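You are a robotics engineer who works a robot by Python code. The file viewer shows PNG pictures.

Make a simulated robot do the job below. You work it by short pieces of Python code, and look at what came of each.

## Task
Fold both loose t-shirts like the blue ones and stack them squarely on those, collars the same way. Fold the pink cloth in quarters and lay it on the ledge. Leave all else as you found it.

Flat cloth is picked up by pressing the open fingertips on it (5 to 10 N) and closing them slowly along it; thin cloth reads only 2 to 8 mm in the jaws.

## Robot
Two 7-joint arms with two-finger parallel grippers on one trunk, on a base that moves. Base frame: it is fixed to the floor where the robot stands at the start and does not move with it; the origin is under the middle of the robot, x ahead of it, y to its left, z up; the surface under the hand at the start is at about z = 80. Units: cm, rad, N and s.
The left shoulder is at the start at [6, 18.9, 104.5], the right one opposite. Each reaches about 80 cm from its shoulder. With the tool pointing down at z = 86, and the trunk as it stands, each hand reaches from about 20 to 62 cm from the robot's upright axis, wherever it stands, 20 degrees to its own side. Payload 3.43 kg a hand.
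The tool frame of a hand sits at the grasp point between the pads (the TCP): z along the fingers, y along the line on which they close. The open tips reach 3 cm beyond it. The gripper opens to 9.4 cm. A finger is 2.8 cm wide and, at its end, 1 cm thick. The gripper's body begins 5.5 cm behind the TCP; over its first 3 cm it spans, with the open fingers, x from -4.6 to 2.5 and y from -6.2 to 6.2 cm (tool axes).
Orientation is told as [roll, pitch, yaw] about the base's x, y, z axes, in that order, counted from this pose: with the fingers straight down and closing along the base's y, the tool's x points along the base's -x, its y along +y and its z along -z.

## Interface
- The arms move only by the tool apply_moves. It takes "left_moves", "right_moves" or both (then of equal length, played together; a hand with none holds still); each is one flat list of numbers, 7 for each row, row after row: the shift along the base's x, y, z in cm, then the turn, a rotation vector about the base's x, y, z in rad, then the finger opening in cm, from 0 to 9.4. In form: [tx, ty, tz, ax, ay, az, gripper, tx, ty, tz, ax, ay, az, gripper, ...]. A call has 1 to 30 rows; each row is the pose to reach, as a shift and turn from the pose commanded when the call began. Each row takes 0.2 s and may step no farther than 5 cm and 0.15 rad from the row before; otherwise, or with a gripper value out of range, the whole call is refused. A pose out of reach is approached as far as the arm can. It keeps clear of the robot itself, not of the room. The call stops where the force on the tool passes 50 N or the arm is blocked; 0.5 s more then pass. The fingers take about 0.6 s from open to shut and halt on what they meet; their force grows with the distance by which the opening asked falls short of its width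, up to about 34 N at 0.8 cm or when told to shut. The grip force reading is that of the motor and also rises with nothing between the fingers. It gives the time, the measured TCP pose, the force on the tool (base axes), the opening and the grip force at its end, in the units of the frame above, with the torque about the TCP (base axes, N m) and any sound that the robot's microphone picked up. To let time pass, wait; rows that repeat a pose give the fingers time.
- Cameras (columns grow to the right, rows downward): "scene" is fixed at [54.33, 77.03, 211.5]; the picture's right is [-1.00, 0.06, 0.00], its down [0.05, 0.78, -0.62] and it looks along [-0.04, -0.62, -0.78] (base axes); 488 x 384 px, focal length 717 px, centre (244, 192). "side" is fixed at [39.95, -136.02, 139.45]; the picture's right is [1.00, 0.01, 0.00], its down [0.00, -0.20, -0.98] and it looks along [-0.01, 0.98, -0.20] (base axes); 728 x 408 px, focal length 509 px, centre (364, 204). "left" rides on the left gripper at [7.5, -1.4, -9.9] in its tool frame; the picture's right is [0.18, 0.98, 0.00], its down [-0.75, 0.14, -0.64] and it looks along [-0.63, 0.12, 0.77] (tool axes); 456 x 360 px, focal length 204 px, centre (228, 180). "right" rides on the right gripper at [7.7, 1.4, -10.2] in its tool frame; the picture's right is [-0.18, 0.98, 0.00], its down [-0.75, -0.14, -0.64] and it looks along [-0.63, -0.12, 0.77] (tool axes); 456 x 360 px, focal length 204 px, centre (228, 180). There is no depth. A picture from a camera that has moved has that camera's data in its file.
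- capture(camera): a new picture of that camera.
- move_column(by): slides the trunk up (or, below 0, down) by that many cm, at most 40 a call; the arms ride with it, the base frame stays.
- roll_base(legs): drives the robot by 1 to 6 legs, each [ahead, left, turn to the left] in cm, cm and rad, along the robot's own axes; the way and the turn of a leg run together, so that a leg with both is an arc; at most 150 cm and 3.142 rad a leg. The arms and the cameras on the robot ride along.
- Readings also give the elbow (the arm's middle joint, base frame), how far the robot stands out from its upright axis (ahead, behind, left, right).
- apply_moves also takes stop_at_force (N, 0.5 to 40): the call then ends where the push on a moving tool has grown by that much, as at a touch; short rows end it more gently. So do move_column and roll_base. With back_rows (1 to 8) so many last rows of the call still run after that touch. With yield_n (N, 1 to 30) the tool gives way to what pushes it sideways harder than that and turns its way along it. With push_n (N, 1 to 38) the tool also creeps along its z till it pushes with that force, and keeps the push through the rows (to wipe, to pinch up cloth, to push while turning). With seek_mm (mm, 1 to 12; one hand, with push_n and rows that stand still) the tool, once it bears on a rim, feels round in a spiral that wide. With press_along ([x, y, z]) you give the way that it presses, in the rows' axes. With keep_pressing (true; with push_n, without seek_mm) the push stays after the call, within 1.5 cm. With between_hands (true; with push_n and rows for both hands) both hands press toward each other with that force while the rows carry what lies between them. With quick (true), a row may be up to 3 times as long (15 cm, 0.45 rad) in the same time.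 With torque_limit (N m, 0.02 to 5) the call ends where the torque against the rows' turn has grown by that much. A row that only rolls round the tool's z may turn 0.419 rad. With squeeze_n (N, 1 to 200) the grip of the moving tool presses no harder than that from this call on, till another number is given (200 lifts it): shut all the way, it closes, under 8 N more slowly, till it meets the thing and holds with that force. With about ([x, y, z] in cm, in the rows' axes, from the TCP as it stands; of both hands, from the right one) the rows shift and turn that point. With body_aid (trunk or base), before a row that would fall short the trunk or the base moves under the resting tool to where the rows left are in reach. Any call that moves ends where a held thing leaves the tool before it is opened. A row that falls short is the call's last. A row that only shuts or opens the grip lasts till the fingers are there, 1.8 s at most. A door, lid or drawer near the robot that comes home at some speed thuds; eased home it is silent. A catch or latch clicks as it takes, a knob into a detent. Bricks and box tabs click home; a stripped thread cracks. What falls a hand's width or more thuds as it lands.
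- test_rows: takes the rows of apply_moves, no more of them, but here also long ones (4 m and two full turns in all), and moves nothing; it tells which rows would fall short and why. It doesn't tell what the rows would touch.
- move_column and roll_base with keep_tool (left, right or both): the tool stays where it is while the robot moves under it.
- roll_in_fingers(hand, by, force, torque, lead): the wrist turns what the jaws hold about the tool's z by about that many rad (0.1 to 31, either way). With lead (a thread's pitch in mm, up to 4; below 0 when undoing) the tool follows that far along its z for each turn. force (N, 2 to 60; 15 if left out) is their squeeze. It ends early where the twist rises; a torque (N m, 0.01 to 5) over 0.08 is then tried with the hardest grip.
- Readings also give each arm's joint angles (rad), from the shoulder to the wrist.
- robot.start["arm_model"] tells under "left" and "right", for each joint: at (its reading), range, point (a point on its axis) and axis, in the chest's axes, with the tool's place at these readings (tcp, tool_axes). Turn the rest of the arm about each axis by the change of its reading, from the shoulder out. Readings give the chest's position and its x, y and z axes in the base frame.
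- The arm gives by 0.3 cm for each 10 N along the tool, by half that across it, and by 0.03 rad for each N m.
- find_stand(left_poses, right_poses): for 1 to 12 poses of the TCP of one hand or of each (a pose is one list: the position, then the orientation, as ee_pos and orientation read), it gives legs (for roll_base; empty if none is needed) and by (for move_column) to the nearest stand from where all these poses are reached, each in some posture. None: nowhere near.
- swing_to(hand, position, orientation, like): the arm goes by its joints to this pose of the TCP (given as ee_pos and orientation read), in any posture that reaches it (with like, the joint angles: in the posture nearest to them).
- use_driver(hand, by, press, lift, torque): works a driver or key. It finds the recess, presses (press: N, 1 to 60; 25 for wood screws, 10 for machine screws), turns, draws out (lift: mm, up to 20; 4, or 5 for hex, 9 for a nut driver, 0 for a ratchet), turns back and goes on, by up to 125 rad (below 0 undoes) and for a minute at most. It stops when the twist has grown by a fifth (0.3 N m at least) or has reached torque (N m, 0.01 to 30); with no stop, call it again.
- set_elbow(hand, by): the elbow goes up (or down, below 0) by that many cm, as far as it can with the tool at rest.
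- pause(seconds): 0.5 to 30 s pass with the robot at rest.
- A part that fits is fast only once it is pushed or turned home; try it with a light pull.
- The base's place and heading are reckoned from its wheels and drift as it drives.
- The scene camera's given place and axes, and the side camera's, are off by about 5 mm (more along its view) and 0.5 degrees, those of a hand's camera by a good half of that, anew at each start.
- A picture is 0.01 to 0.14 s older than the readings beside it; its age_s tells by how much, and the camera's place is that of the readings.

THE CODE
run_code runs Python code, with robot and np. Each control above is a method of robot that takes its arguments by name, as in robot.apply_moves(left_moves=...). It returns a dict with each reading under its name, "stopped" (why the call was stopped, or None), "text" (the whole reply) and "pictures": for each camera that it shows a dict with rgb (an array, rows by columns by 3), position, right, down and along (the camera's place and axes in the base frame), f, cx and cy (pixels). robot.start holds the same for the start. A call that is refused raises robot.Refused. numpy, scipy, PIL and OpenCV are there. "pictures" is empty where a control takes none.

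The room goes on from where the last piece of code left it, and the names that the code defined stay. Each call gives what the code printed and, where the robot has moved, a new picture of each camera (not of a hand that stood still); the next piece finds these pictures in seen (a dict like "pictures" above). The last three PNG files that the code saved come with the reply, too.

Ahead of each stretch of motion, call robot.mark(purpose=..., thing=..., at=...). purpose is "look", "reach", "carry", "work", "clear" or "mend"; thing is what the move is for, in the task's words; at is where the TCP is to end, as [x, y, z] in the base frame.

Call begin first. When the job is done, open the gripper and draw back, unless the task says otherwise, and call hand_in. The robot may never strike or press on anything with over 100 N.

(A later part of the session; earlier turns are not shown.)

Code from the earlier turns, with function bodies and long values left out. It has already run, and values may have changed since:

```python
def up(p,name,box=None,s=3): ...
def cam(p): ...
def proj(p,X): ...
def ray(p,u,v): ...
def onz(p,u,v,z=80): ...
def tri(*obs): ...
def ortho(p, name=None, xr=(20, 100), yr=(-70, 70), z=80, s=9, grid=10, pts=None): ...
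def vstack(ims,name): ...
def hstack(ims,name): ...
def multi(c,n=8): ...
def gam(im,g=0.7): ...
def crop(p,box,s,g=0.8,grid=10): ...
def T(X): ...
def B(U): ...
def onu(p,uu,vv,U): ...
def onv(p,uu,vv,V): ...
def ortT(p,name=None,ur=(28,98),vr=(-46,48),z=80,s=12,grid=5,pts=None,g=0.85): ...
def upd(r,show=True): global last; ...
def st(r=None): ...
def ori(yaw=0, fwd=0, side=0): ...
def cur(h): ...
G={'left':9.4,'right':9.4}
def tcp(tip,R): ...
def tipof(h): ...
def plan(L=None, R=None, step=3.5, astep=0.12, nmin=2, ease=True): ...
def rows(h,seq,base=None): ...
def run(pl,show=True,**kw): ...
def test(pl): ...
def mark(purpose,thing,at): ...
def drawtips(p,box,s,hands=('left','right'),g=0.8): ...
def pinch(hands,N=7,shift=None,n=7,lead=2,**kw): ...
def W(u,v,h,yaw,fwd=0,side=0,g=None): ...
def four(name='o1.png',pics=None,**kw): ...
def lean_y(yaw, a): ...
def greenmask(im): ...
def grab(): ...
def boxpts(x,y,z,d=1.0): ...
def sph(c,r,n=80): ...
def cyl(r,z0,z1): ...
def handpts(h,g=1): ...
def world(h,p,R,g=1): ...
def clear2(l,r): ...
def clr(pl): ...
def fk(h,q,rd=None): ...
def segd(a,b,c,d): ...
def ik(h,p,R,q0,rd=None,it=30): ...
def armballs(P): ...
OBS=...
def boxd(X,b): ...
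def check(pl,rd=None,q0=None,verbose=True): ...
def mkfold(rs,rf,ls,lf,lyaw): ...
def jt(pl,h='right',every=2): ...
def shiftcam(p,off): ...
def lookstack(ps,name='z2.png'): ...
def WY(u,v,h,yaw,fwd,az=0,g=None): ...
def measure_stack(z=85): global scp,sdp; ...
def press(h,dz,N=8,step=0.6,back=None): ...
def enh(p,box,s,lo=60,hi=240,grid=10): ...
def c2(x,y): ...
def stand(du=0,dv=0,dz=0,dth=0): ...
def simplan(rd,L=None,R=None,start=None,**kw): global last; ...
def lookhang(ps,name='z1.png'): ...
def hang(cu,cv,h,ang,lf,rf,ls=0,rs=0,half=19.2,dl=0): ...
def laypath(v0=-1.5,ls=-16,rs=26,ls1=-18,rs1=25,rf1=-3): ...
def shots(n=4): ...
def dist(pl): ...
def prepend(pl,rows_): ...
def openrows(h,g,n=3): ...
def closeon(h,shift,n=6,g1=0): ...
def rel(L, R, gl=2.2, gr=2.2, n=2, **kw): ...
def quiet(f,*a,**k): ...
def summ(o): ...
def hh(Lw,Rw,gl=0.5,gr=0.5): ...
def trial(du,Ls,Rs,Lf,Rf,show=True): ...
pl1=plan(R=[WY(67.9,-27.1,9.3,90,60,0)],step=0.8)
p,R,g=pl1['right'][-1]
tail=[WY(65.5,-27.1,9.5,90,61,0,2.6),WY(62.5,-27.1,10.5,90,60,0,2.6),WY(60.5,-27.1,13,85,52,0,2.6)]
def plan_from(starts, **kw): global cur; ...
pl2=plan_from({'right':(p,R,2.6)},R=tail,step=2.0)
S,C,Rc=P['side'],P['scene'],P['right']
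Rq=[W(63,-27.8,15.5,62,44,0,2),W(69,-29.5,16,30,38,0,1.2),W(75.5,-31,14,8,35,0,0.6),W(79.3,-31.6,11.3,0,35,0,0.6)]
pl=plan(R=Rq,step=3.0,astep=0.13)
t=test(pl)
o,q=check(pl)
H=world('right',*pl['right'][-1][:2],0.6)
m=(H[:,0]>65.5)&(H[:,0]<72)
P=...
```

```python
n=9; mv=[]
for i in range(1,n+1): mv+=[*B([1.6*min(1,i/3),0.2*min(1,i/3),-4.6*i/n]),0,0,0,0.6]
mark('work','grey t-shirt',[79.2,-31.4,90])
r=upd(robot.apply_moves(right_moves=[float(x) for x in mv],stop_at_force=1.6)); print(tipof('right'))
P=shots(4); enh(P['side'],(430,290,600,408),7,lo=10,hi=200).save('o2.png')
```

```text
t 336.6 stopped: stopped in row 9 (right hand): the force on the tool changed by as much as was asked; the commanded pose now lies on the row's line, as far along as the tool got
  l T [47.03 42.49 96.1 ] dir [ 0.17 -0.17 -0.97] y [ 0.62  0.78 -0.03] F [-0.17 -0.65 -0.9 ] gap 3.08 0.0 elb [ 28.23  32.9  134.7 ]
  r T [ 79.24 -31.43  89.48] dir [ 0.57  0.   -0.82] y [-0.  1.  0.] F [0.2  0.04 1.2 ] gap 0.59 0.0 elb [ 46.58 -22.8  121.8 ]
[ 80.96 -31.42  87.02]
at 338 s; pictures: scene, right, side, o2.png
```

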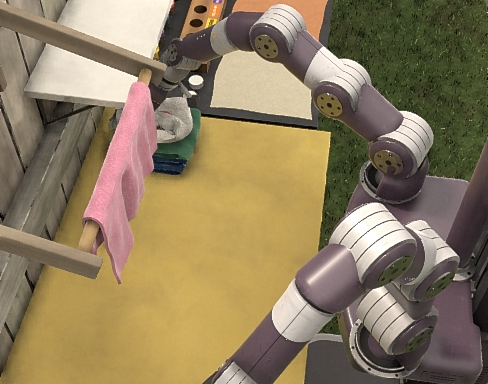

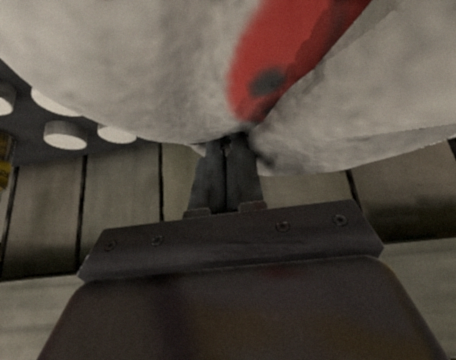

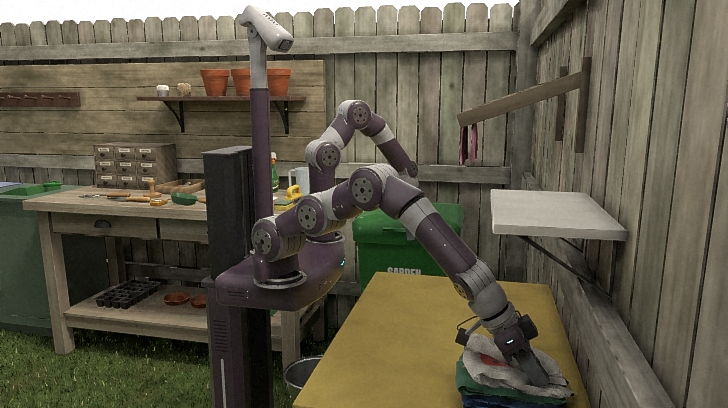

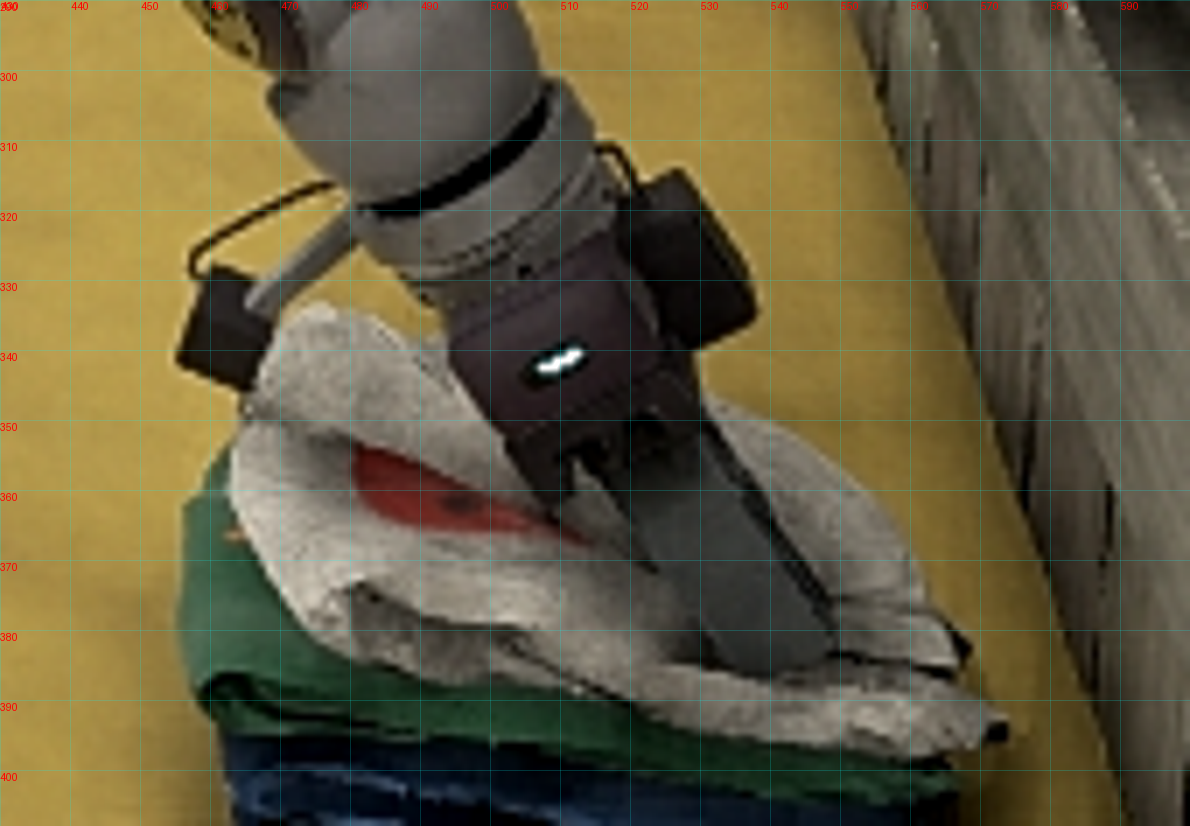

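```python
tp=tipof('right'); h0=tp[2]-80.1
n=10; rws=[]
for i in range(1,n+1):
    f=i/n; g=0.6+8.7*f
    p,R,_=W(tp[0],tp[1]+4.35*f,h0+0.45*f,0,35,6*f); rws.append((p,R,g))
pl={'right':rws}
t=test(pl);o,q=check(pl)
if 'every row is in reach' in t['text']:
    r=run(pl)
    P=shots(4); enh(P['side'],(430,290,600,408),7,lo=10,hi=200).save('o2.png'); enh(P['scene'],(80,70,230,200),7,lo=20,hi=230).save('o1.png')
```

```text
10 rows: every row is in reach
{'arm-arm': (26.8, 9), 'hand-hand': (65.5, 9), 'ikerr': (0.0, 0), 'lowest': (6.1, 9), 'chest': (35.1, 9), 'ledge': (4.7, 9), 'pink': (28.4, 9), 'rail': (24.5, 9), 'fence': (8.2, 9)} of 10
t 340.4 stopped: None
  l T [47.02 42.48 96.1 ] dir [ 0.17 -0.17 -0.97] y [ 0.62  0.78 -0.03] F [-0.19 -0.55 -0.8 ] gap 3.08 0.1 elb [ 28.23  32.9  134.7 ]
  r T [ 79.18 -27.34  89.9 ] dir [ 0.57  0.09 -0.82] y [-0.03  1.    0.1 ] F [-0.04 -0.31  0.2 ] gap 9.28 0.1 elb [ 46.51 -21.48 122.7 ]
at 341 s; pictures: scene, right, side, o2.png, o1.png
```

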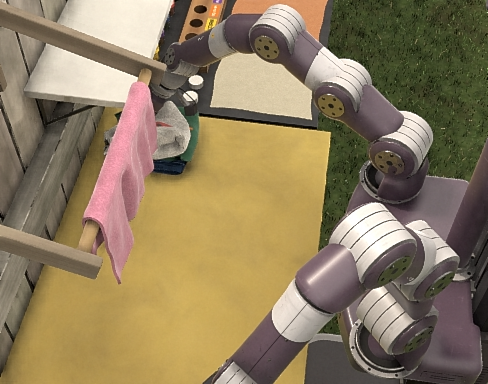

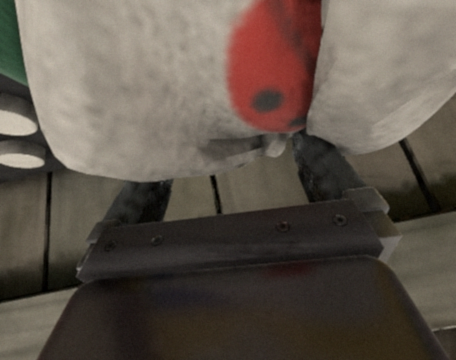

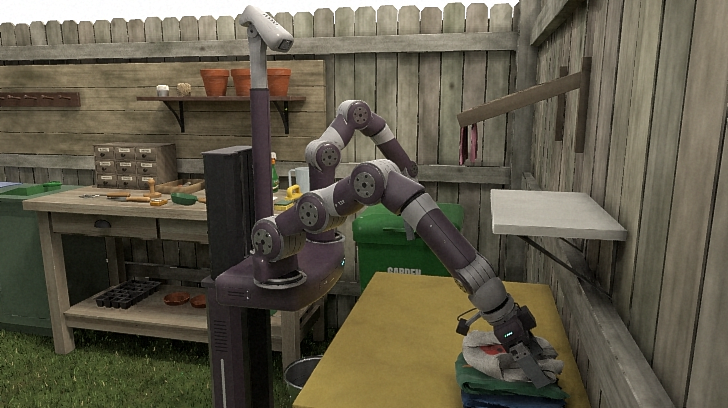

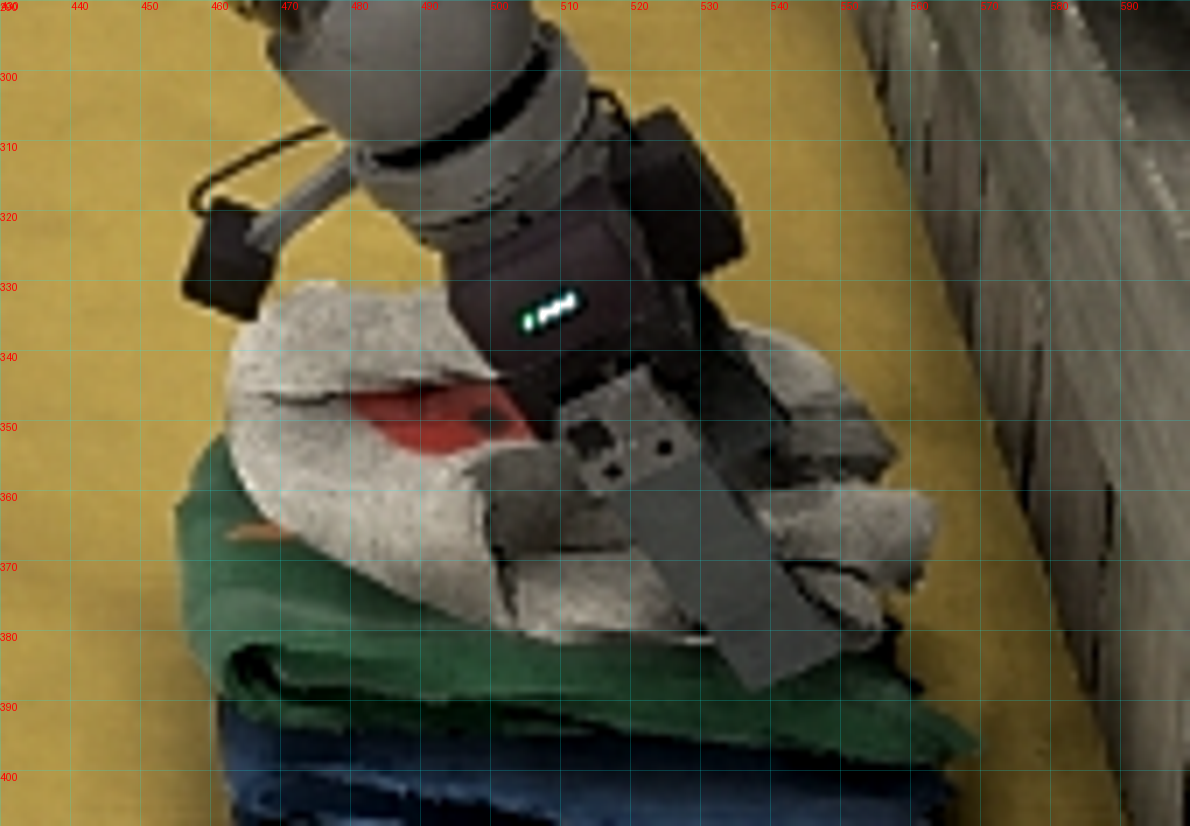

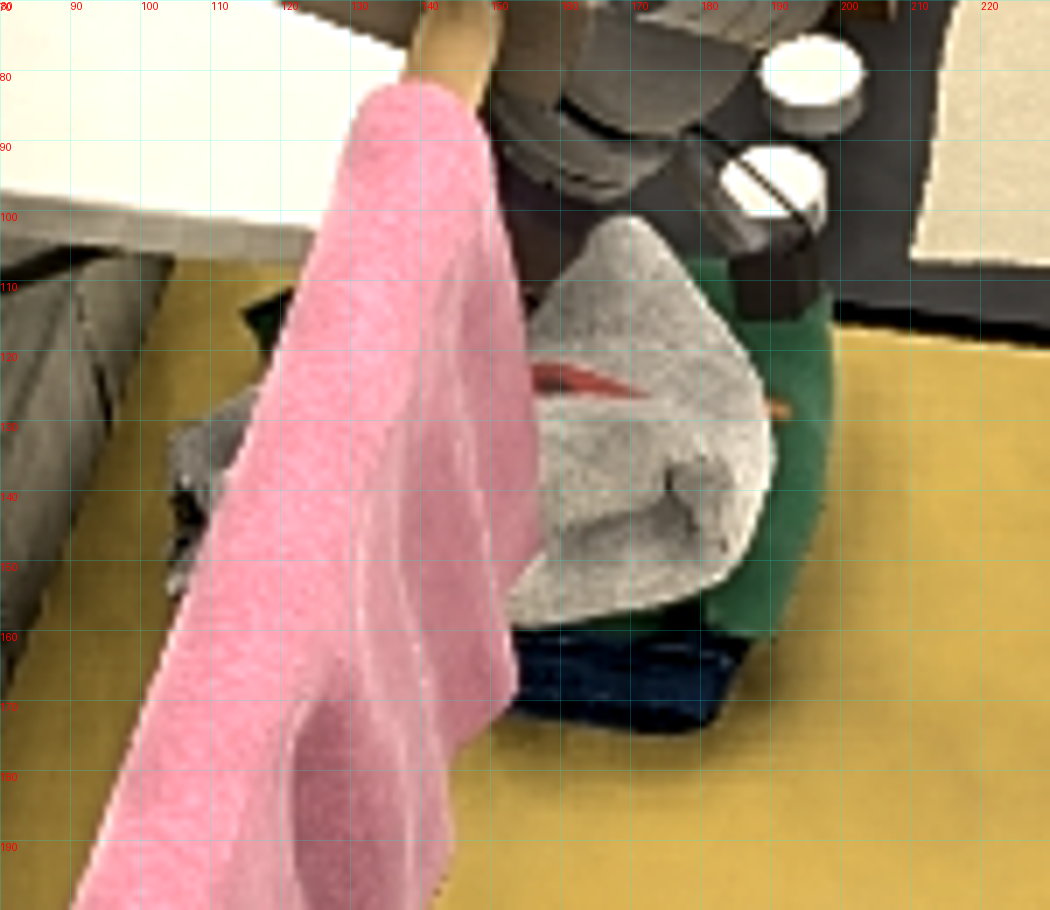

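```python
tp=tipof('right'); h0=tp[2]-80.1; print(tp)
# keep the +v fingertip at its height while the other one rises
def fing(v_plus,h_plus,sd,g,u=80.95,fw=35):
    R=ori(0,fw,sd); y=R.apply([0,1,0]); c=np.array([u,v_plus,80.1+h_plus])-y*(g/2+0.5); return (tcp(c,R),R,g)
y=cur('right')[1].apply([0,1,0]); fp=tp+y*(9.3/2+0.5); print(fp)
rws=[]
n=9
for i in range(1,n+1):
    f=i/n; sd=6-16*min(1,f*2.5)
    rws.append(fing(fp[1]-7.0*f,fp[2]-80.1-0.15-0.45*f,sd,9.3,u=fp[0]-0.6*f))
p,R,g=rws[-1]
up=plan_from({'right':rws[-1]},R=[(p+np.array([-0.8,0.3,2.5]),R,g),W(75.5,-29.5,14.5,0,28,0,9.3)],step=2.2)
pl={'right':rws+up['right']}
t=test(pl);o,q=check(pl); print(np.round(o['ledge'],1),np.round(o['lowest'],1))
if 'every row is in reach' in t['text'] and min(o['ledge'])>2:
    mark('mend','grey t-shirt',[74,-29.5,97.2])
    r=run(pl)
    P=shots(4); enh(P['side'],(430,290,600,408),7,lo=10,hi=200).save('o2.png'); enh(P['scene'],(80,70,230,200),7,lo=20,hi=230).save('o1.png'); enh(P['right'],(100,0,400,200),4,lo=10,hi=220).save('o3.png')
```

```text
[ 80.89 -27.05  87.45]
[ 80.76 -21.93  87.95]
15 rows: right hand would fall short: row 5 (row 5: joint 5 at its end (1 is at the shoulder); short by 0.5 cm and 0.017 rad; another posture of the arm reaches the last pose; with body_aid the robot looks for a place from which the rows are in reach)
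{'arm-arm': (26.8, 2), 'hand-hand': (63.5, 3), 'ikerr': (0.4, 3), 'lowest': (6.5, 8), 'chest': (31.5, 14), 'ledge': (1.1, 13), 'pink': (27.2, 2), 'rail': (22.9, 2), 'fence': (8.6, 0)} of 15
[4.6 4.6 4.5 4.8 4.8 4.9 4.9 4.9 5.  4.5 3.7 2.1 1.3 1.1 1.2] [ 6.7  6.9  6.8  6.7  6.7  6.6  6.6  6.5  6.5  7.4  9.1 10.9 12.3 13.5 13.9]
at 341 s; pictures: scene, side
```

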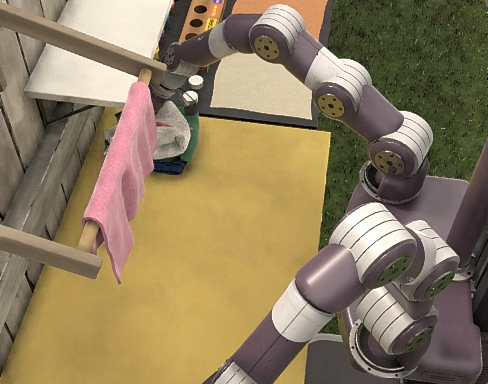

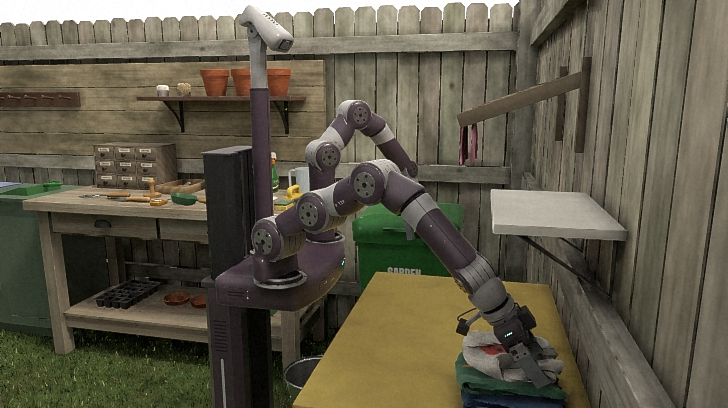

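```python
import inspect
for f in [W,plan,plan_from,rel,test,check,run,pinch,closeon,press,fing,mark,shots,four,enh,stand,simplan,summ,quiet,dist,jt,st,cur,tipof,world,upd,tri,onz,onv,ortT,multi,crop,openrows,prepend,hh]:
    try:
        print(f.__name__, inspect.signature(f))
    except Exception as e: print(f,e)
st()
P=shots(6)
print(P.keys())
a=enh(P['side'],(430,290,600,408),5)
b=enh(P['scene'],(80,70,230,200),5)
print(type(a),getattr(a,'shape',None))
```

```text
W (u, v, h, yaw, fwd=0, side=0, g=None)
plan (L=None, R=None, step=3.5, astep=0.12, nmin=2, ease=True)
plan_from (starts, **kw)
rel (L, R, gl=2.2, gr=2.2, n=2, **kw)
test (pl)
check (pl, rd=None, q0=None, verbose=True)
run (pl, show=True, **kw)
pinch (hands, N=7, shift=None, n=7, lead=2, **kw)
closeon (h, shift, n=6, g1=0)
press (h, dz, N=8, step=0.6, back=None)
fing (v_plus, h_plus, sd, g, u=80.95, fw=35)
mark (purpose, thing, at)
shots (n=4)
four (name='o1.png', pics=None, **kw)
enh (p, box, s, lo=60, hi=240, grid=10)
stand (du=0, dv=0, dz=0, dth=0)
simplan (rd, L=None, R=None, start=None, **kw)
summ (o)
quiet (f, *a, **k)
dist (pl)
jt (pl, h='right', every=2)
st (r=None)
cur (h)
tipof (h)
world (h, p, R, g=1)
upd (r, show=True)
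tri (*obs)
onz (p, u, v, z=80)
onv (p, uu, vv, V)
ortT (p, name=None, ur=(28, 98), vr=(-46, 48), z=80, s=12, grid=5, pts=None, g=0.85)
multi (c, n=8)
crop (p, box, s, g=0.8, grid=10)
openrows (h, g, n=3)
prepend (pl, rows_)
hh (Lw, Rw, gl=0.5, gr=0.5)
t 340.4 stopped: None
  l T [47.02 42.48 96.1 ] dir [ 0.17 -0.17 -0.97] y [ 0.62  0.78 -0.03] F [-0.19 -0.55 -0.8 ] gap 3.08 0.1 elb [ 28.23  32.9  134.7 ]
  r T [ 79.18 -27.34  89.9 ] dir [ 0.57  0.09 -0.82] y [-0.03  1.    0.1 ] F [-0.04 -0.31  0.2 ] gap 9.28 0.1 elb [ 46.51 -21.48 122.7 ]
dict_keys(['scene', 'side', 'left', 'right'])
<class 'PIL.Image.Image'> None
at 341 s; pictures: none, as the robot has not moved
```

```python
a.save('o1.png'); b.save('o2.png')
from PIL import Image
Image.fromarray(P['right']['rgb'].astype(np.uint8)).resize((912,720),Image.LANCZOS).save('o3.png')
```

```text
at 341 s; pictures: o1.png, o2.png, o3.png
```

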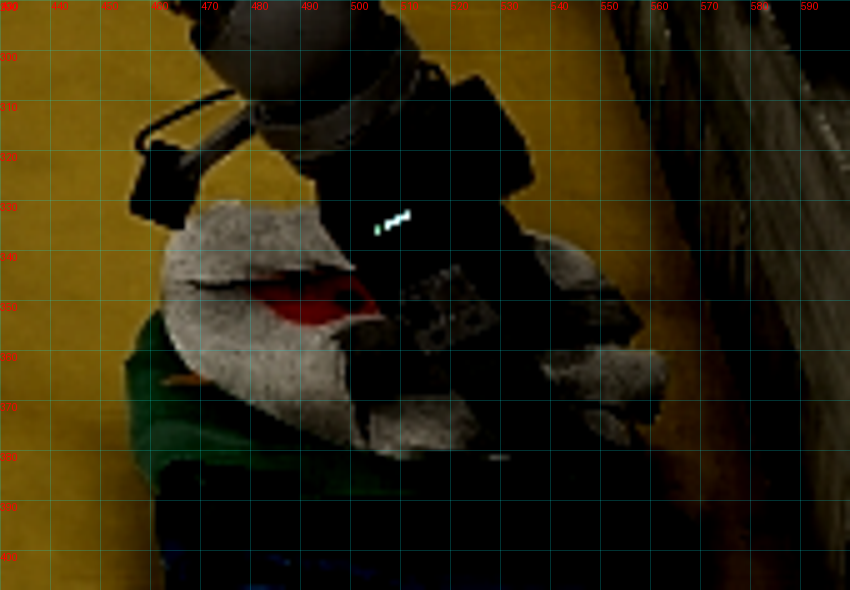

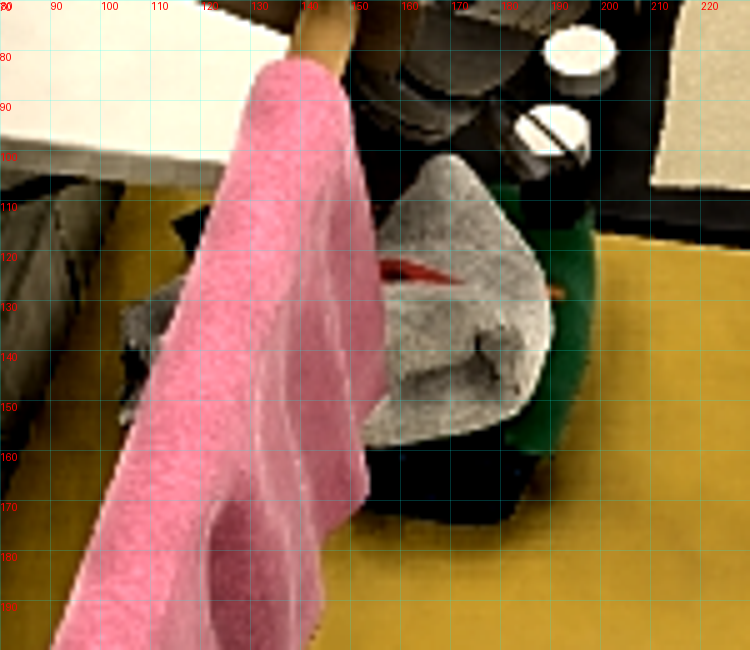

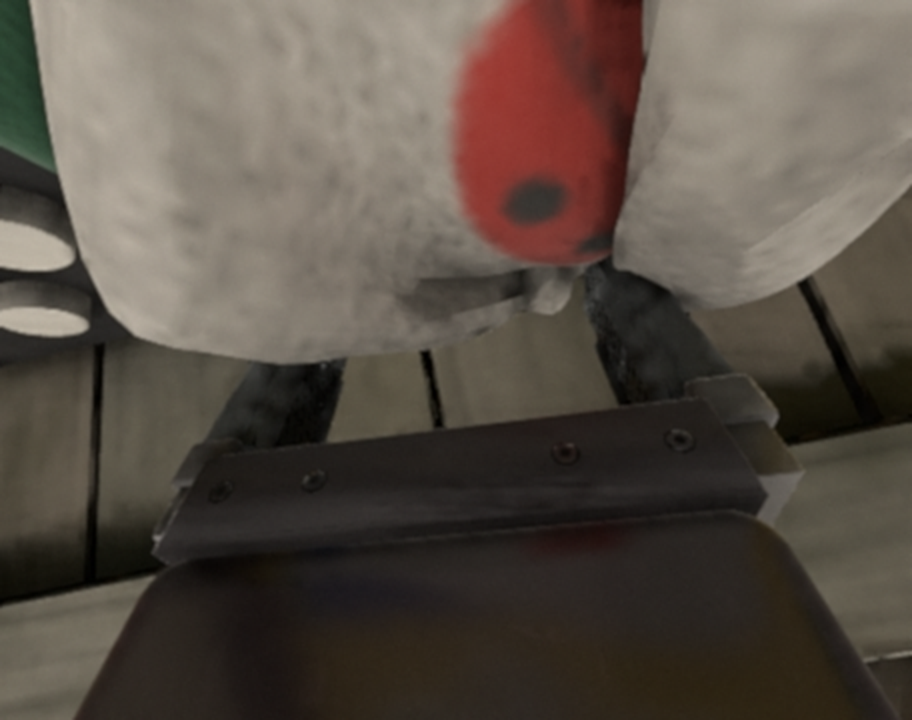

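```python
for sd in (0,2,4):
    pl=plan(R=[fing(-25.5,7.8,(6+sd)/2,9.3,fw=36),fing(-29.0,7.7,sd,9.3,fw=37)],step=1.2)
    t=test(pl); print(sd,'every row is in reach' in t['text'], t['text'][:200]); check(pl); jt(pl)
```

```text
7 rows: every row is in reach
0 True every row is in reach
{'arm-arm': (26.8, 0), 'hand-hand': (65.8, 0), 'ikerr': (0.0, 2), 'lowest': (6.2, 0), 'chest': (35.2, 0), 'ledge': (4.7, 0), 'pink': (28.6, 0), 'rail': (24.6, 0), 'fence': (8.2, 2)} of 7
0 [ 0.37  1.03 -0.16  1.45 -2.3  -0.39  2.07] 0.0 [ 47. -22. 122.]
2 [ 0.4   1.04 -0.16  1.42 -2.32 -0.39  2.05] 0.0 [ 47. -23. 122.]
4 [ 0.43  1.06 -0.17  1.39 -2.34 -0.38  2.03] 0.0 [ 46. -24. 122.]
6 [ 0.45  1.07 -0.17  1.38 -2.35 -0.38  2.02] 0.0 [ 46. -24. 121.]
7 rows: every row is in reach
2 True every row is in reach
{'arm-arm': (26.8, 0), 'hand-hand': (65.9, 0), 'ikerr': (0.0, 1), 'lowest': (6.2, 0), 'chest': (35.2, 0), 'ledge': (4.7, 0), 'pink': (28.6, 0), 'rail': (24.7, 0), 'fence': (8.2, 2)} of 7
0 [ 0.37  1.03 -0.16  1.44 -2.3  -0.4   2.06] 0.0 [ 47. -22. 122.]
2 [ 0.4   1.05 -0.16  1.41 -2.31 -0.41  2.04] 0.0 [ 47. -23. 122.]
4 [ 0.44  1.07 -0.17  1.38 -2.32 -0.41  2.02] 0.0 [ 46. -24. 121.]
6 [ 0.47  1.09 -0.18  1.35 -2.33 -0.42  2.  ] 0.0 [ 46. -25. 121.]
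7 rows: every row is in reach
4 True every row is in reach
{'arm-arm': (26.8, 0), 'hand-hand': (65.9, 0), 'ikerr': (0.0, 5), 'lowest': (6.1, 0), 'chest': (35.2, 0), 'ledge': (4.7, 0), 'pink': (28.6, 0), 'rail': (24.7, 0), 'fence': (8.1, 3)} of 7
0 [ 0.37  1.03 -0.16  1.44 -2.3  -0.4   2.06] 0.0 [ 47. -22. 122.]
2 [ 0.41  1.06 -0.17  1.4  -2.3  -0.42  2.03] 0.0 [ 47. -23. 122.]
4 [ 0.45  1.08 -0.17  1.36 -2.3  -0.45  2.  ] 0.0 [ 46. -24. 121.]
6 [ 0.48  1.1  -0.18  1.33 -2.31 -0.46  1.99] 0.0 [ 46. -25. 121.]
at 341 s; pictures: scene, side
```

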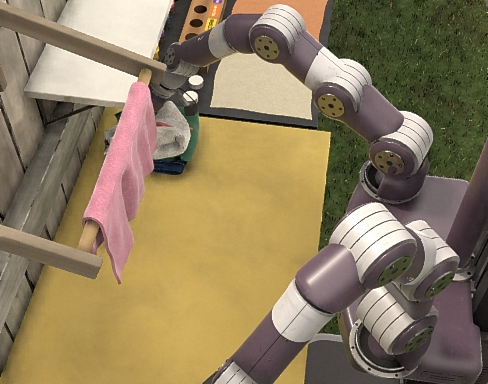

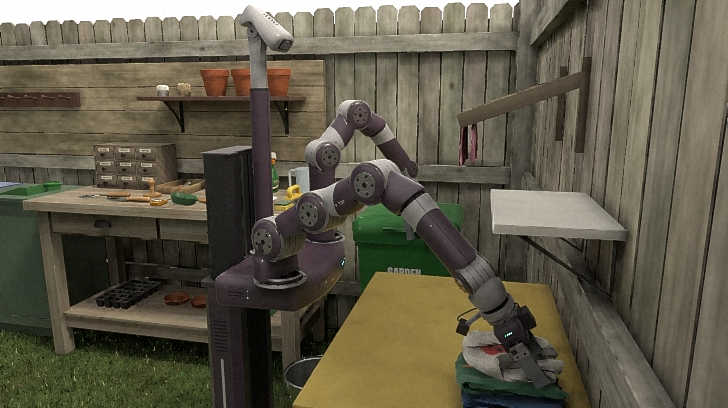

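```python
pl=plan(R=[fing(-25.5,7.8,4,9.3,fw=36),fing(-29.0,7.7,2,9.3,fw=37)],step=1.0)
mark('mend','grey t-shirt',pl['right'][-1][0])
r=run(pl)
P=shots(6)
enh(P['side'],(430,290,600,408),5,lo=20).save('o1.png'); enh(P['scene'],(80,70,230,200),5,lo=20).save('o2.png')
Image.fromarray(P['right']['rgb'].astype(np.uint8)).resize((912,720),Image.LANCZOS).save('o3.png')
```

```text
t 342.9 stopped: None
  l T [47.02 42.47 96.11] dir [ 0.17 -0.17 -0.97] y [ 0.62  0.78 -0.03] F [-0.21 -0.45 -0.8 ] gap 3.08 0.0 elb [ 28.23  32.9  134.7 ]
  r T [ 79.23 -34.33  90.01] dir [ 0.61  0.04 -0.79] y [-0.02  1.    0.04] F [0.18 1.06 0.2 ] gap 9.32 0.3 elb [ 46.05 -24.74 121.01]
at 346 s; pictures: scene, right, side, o1.png, o2.png, o3.png
```

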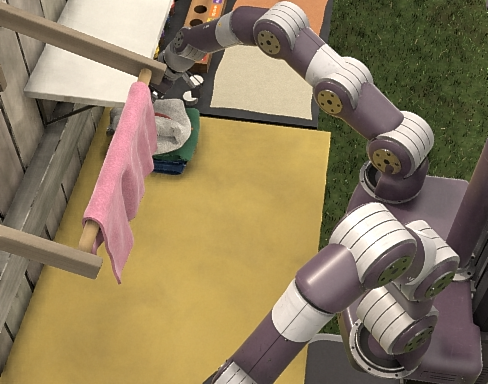

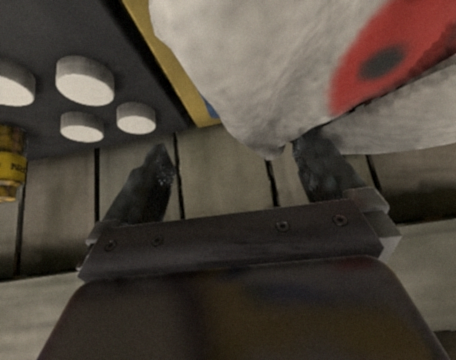

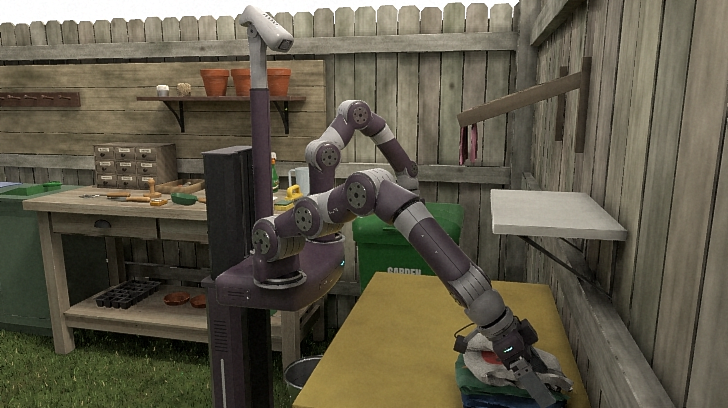

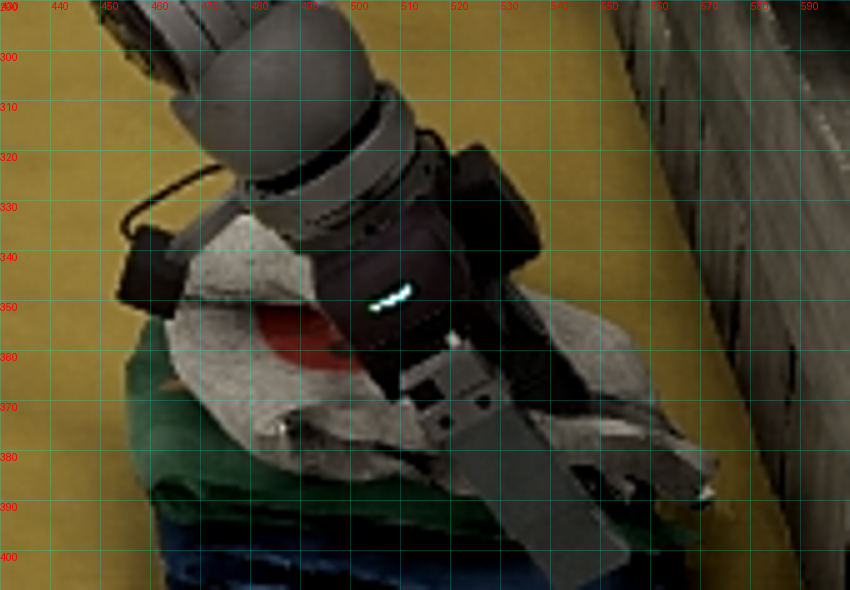

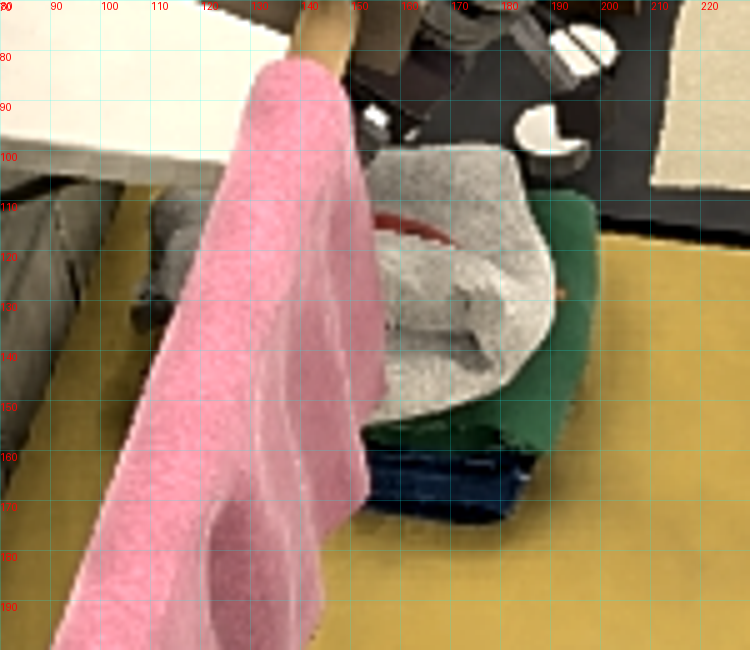

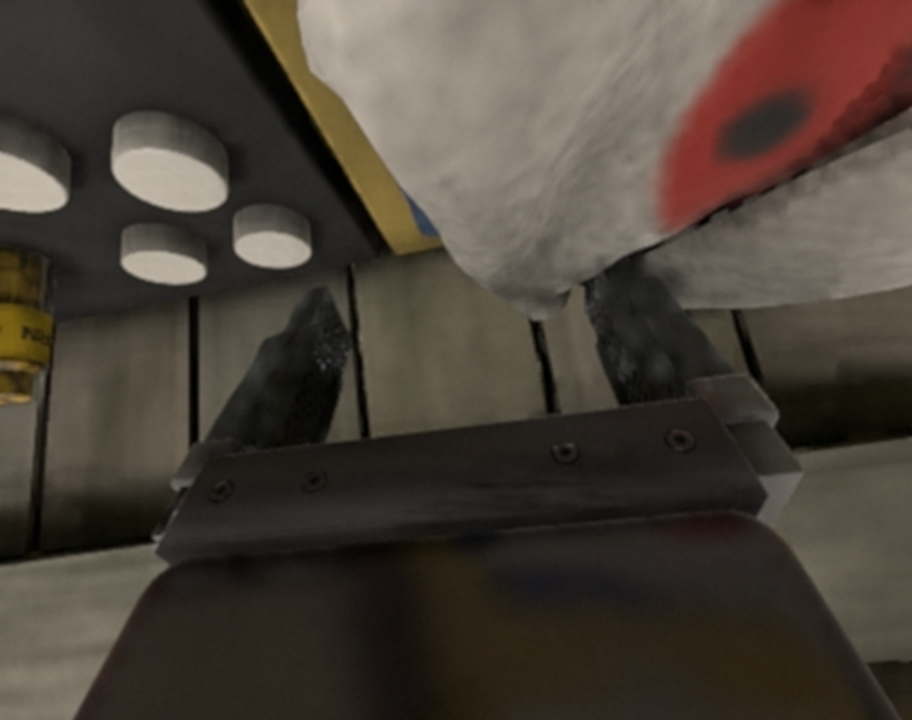

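```python
print(tipof('right'))
pl=plan(R=[W(77.5,-34.3,13,0,40,2,9.3),W(69,-31.5,17.5,0,24,2,6),W(64,-28,19,0,5,0,4)],step=3)
t=test(pl); print(t['text'][:300]); check(pl); jt(pl)
```

```text
[ 81.04 -34.22  87.63]
10 rows: right hand would fall short: row 8, 9, 10 (row 8: joint 5 at its end (1 is at the shoulder); short by 1.8 cm and 0.105 rad; the last pose is in reach with the trunk moved by 5.0 cm; with body_aid the robot looks for a place from which the rows are in reach)
right hand would fall short: row 8, 9, 10 (row 8: joint 5 at its end (1 is at the shoulder); short by 1.8 cm and 0.105 rad; the last pose is in reach with the trunk moved by 5.0 cm; with body_aid the robot looks for a place from which the rows are in reach)
{'arm-arm': (26.8, 9), 'hand-hand': (63.3, 9), 'ikerr': (3.8, 9), 'lowest': (7.8, 0), 'chest': (27.4, 7), 'ledge': (3.8, 9), 'pink': (31.6, 0), 'rail': (27.1, 9), 'fence': (8.9, 0)} of 10
0 [ 0.48  1.04 -0.16  1.39 -2.28 -0.42  1.94] 0.0 [ 46. -25. 122.]
2 [ 0.51  0.86 -0.14  1.57 -2.16 -0.42  1.81] 0.0 [ 43. -24. 127.]
4 [ 0.51  0.74 -0.18  1.67 -2.55 -0.52  2.18] 0.0 [ 40. -22. 130.]
6 [ 0.47  0.65 -0.21  1.72 -2.85 -0.69  2.47] 0.0 [ 38. -21. 132.]
8 [ 0.47  0.61 -0.21  1.74 -2.86 -0.87  2.5 ] 3.0 [ 37. -20. 133.]
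9 [ 0.46  0.55 -0.1   1.69 -2.86 -0.9   2.52] 3.8 [ 37. -20. 133.]
at 350 s; pictures: scene, side
```

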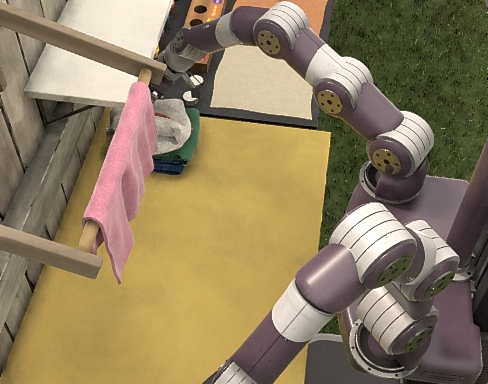

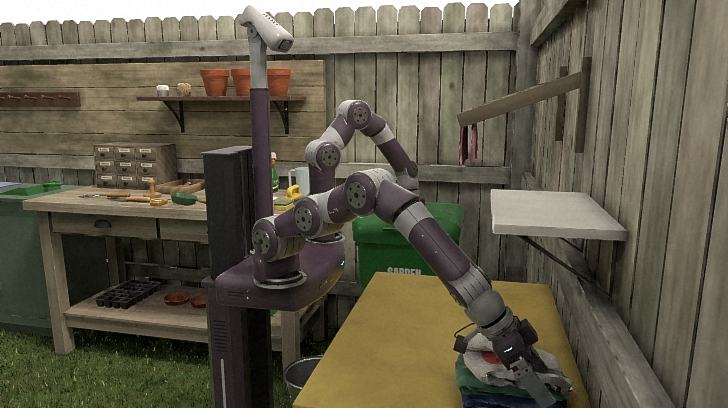

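```python
pl=plan(R=[W(77.8,-34.3,12.5,0,40,2,9.3),W(71,-31.5,16.5,0,28,4,6),W(66,-28.5,18,0,20,8,4)],step=3)
t=test(pl); ok='every row is in reach' in t['text']; print(t['text'][:300]); o,q=check(pl); jt(pl)
if ok and min(o['ledge'])>3:
    mark('clear','grey t-shirt',pl['right'][-1][0]); r=run(pl)
    P=shots(6)
    enh(P['side'],(430,290,600,408),5,lo=20).save('o1.png'); enh(P['scene'],(80,70,230,200),5,lo=20).save('o2.png')
    Image.fromarray(P['right']['rgb'].astype(np.uint8)).resize((912,720),Image.LANCZOS).save('o3.png')
```

```text
8 rows: every row is in reach
every row is in reach
{'arm-arm': (26.8, 0), 'hand-hand': (64.7, 7), 'ikerr': (0.0, 7), 'lowest': (7.8, 0), 'chest': (25.7, 7), 'ledge': (4.3, 3), 'pink': (31.7, 0), 'rail': (27.5, 1), 'fence': (8.9, 0)} of 8
0 [ 0.48  1.04 -0.16  1.39 -2.27 -0.42  1.94] 0.0 [ 46. -25. 122.]
2 [ 0.51  0.86 -0.15  1.57 -2.23 -0.43  1.87] 0.0 [ 42. -24. 127.]
4 [ 0.5   0.73 -0.18  1.67 -2.55 -0.55  2.19] 0.0 [ 40. -22. 130.]
6 [ 0.49  0.62 -0.19  1.76 -2.69 -0.71  2.34] 0.0 [ 37. -21. 132.]
7 [ 0.49  0.6  -0.19  1.79 -2.72 -0.74  2.37] 0.0 [ 37. -20. 133.]
t 354.0 stopped: None
  l T [47.04 42.49 96.09] dir [ 0.17 -0.17 -0.97] y [ 0.62  0.78 -0.03] F [-0.21 -0.45 -1.1 ] gap 3.08 0.1 elb [ 28.37  32.95 134.68]
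  r T [ 64.99 -28.81 100.89] dir [ 0.34  0.13 -0.93] y [-0.02  0.99  0.13] F [0.19 0.55 0.  ] gap 3.98 0.0 elb [ 36.63 -20.31 133.  ]
at 354 s; pictures: scene, right, side, o1.png, o2.png, o3.png
```

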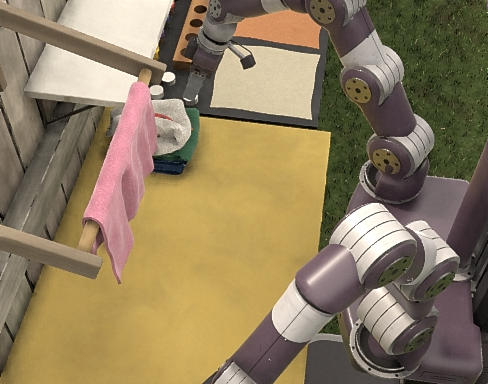

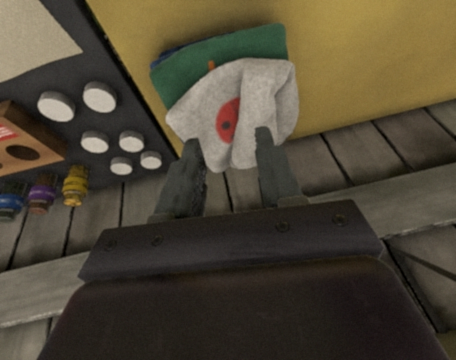

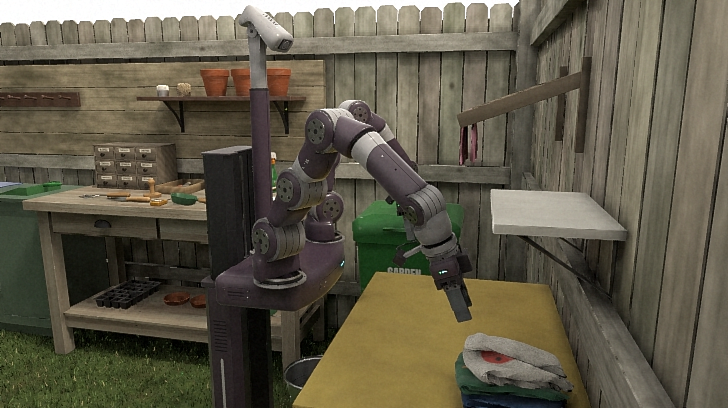

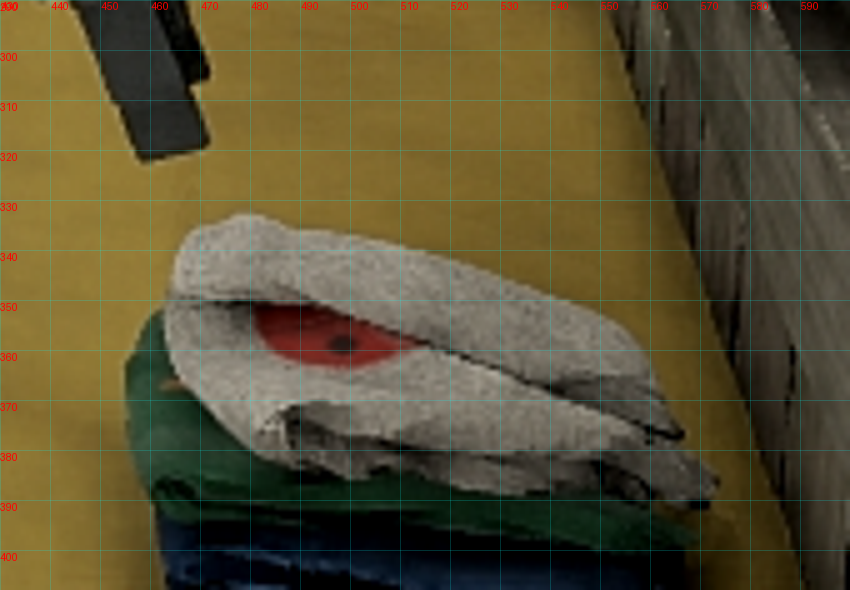

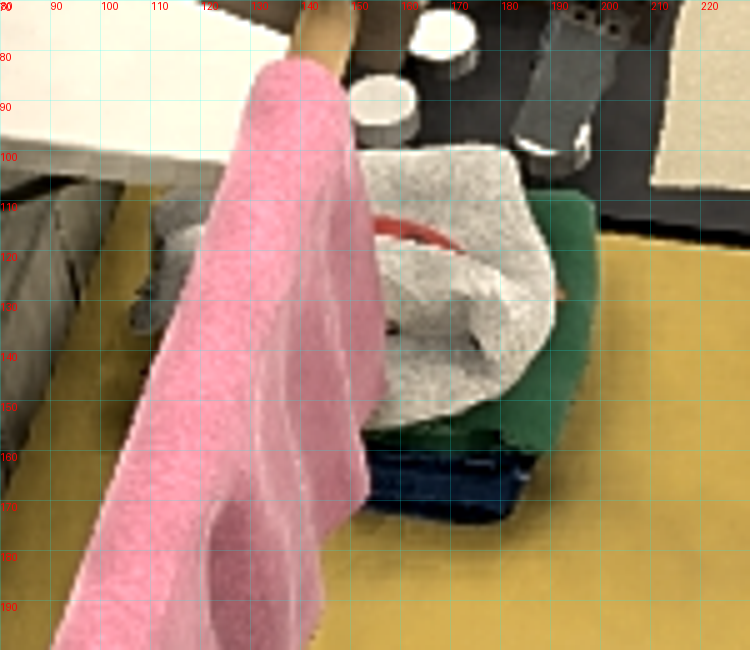

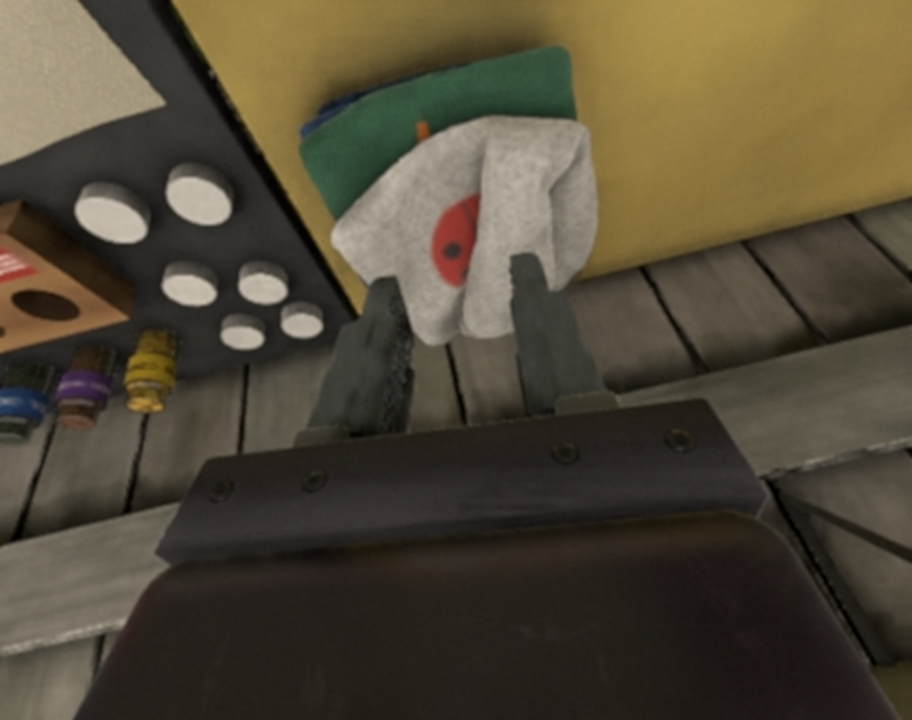

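```python
four(pics=P,ur=(60,92),vr=(-42,-12),z=89,s=16)
enh(P['right'],(140,10,320,190),5,lo=20,hi=200).save('o2.png')
```

```text
at 354 s; pictures: o1.png, o2.png
```

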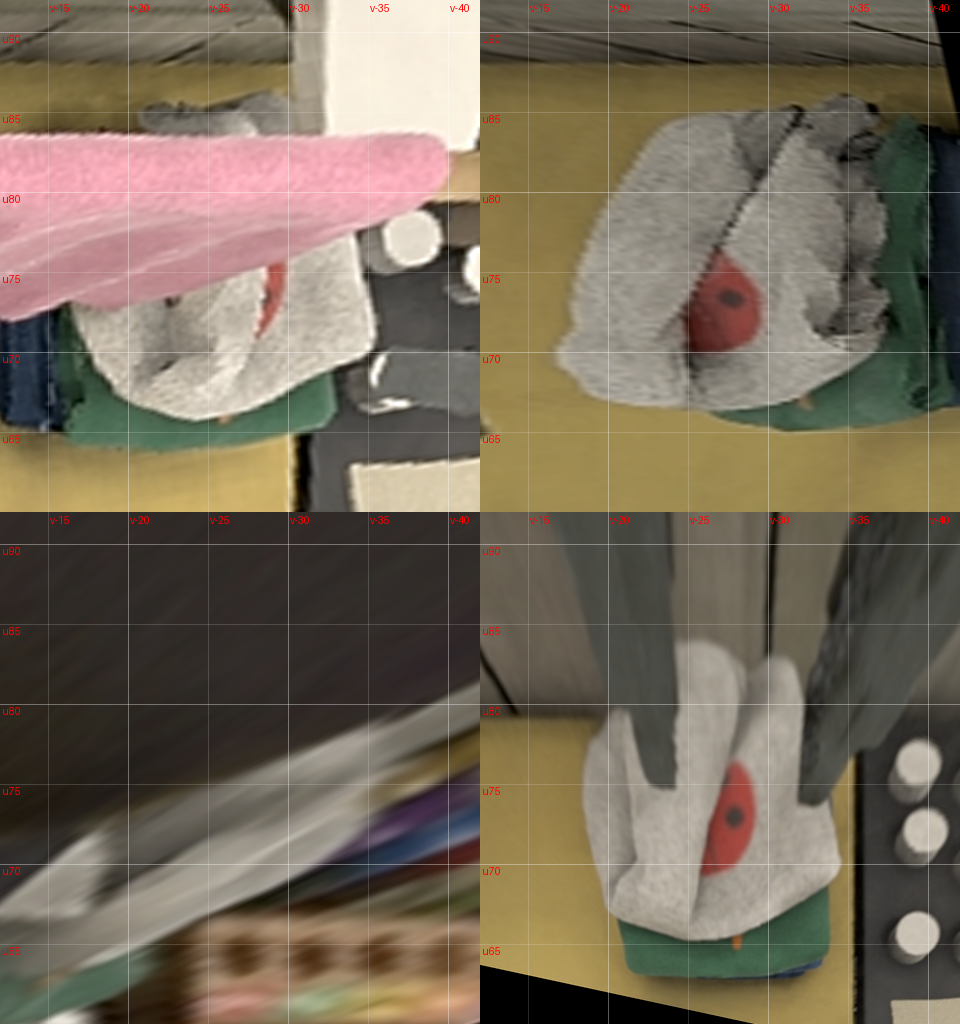

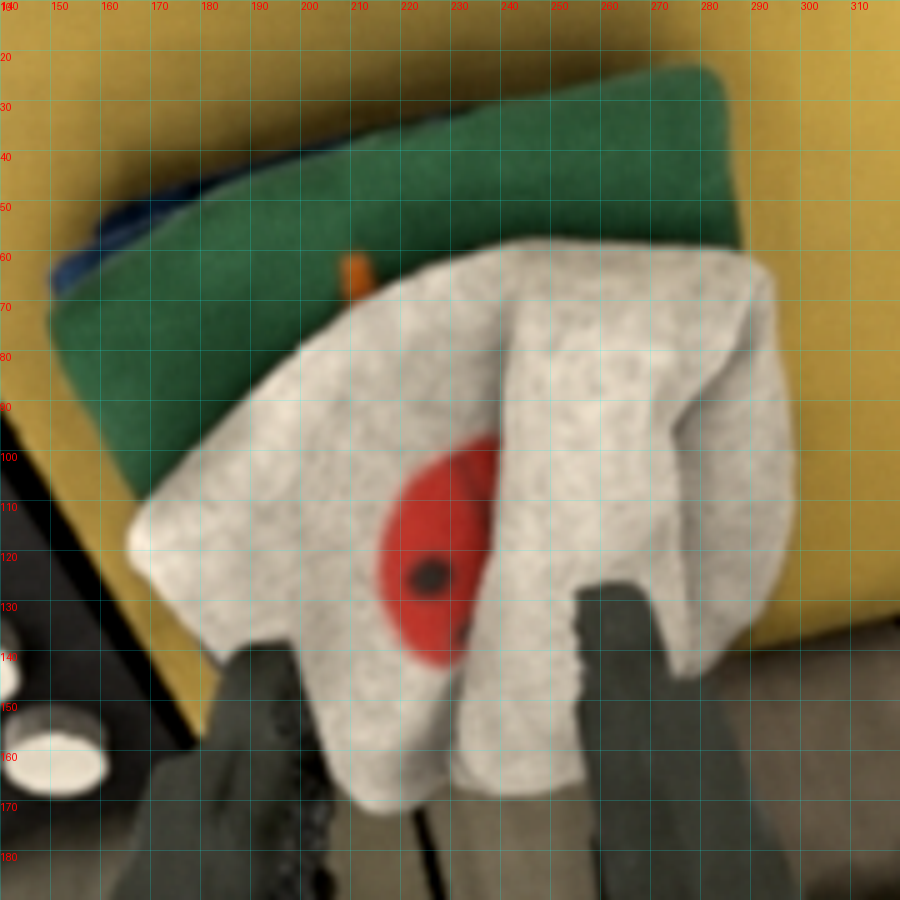

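```python
print(OBS)
P=shots(12)
enh(P['side'],(450,325,530,400),11,lo=20,hi=200,grid=5).save('o1.png'); enh(P['scene'],(145,90,205,180),10,lo=20,grid=5).save('o2.png')
```

```text
{'ledge': ((70, -39, 116.8), (92, -3.5, 119)), 'pink': ((62, 9, 119.3), (68, 36, 137.5)), 'rail': ((61.5, 3, 132), (92, 42, 150)), 'fence': ((90.5, -200, 0), (200, 200, 200))}
at 354 s; pictures: o1.png, o2.png
```

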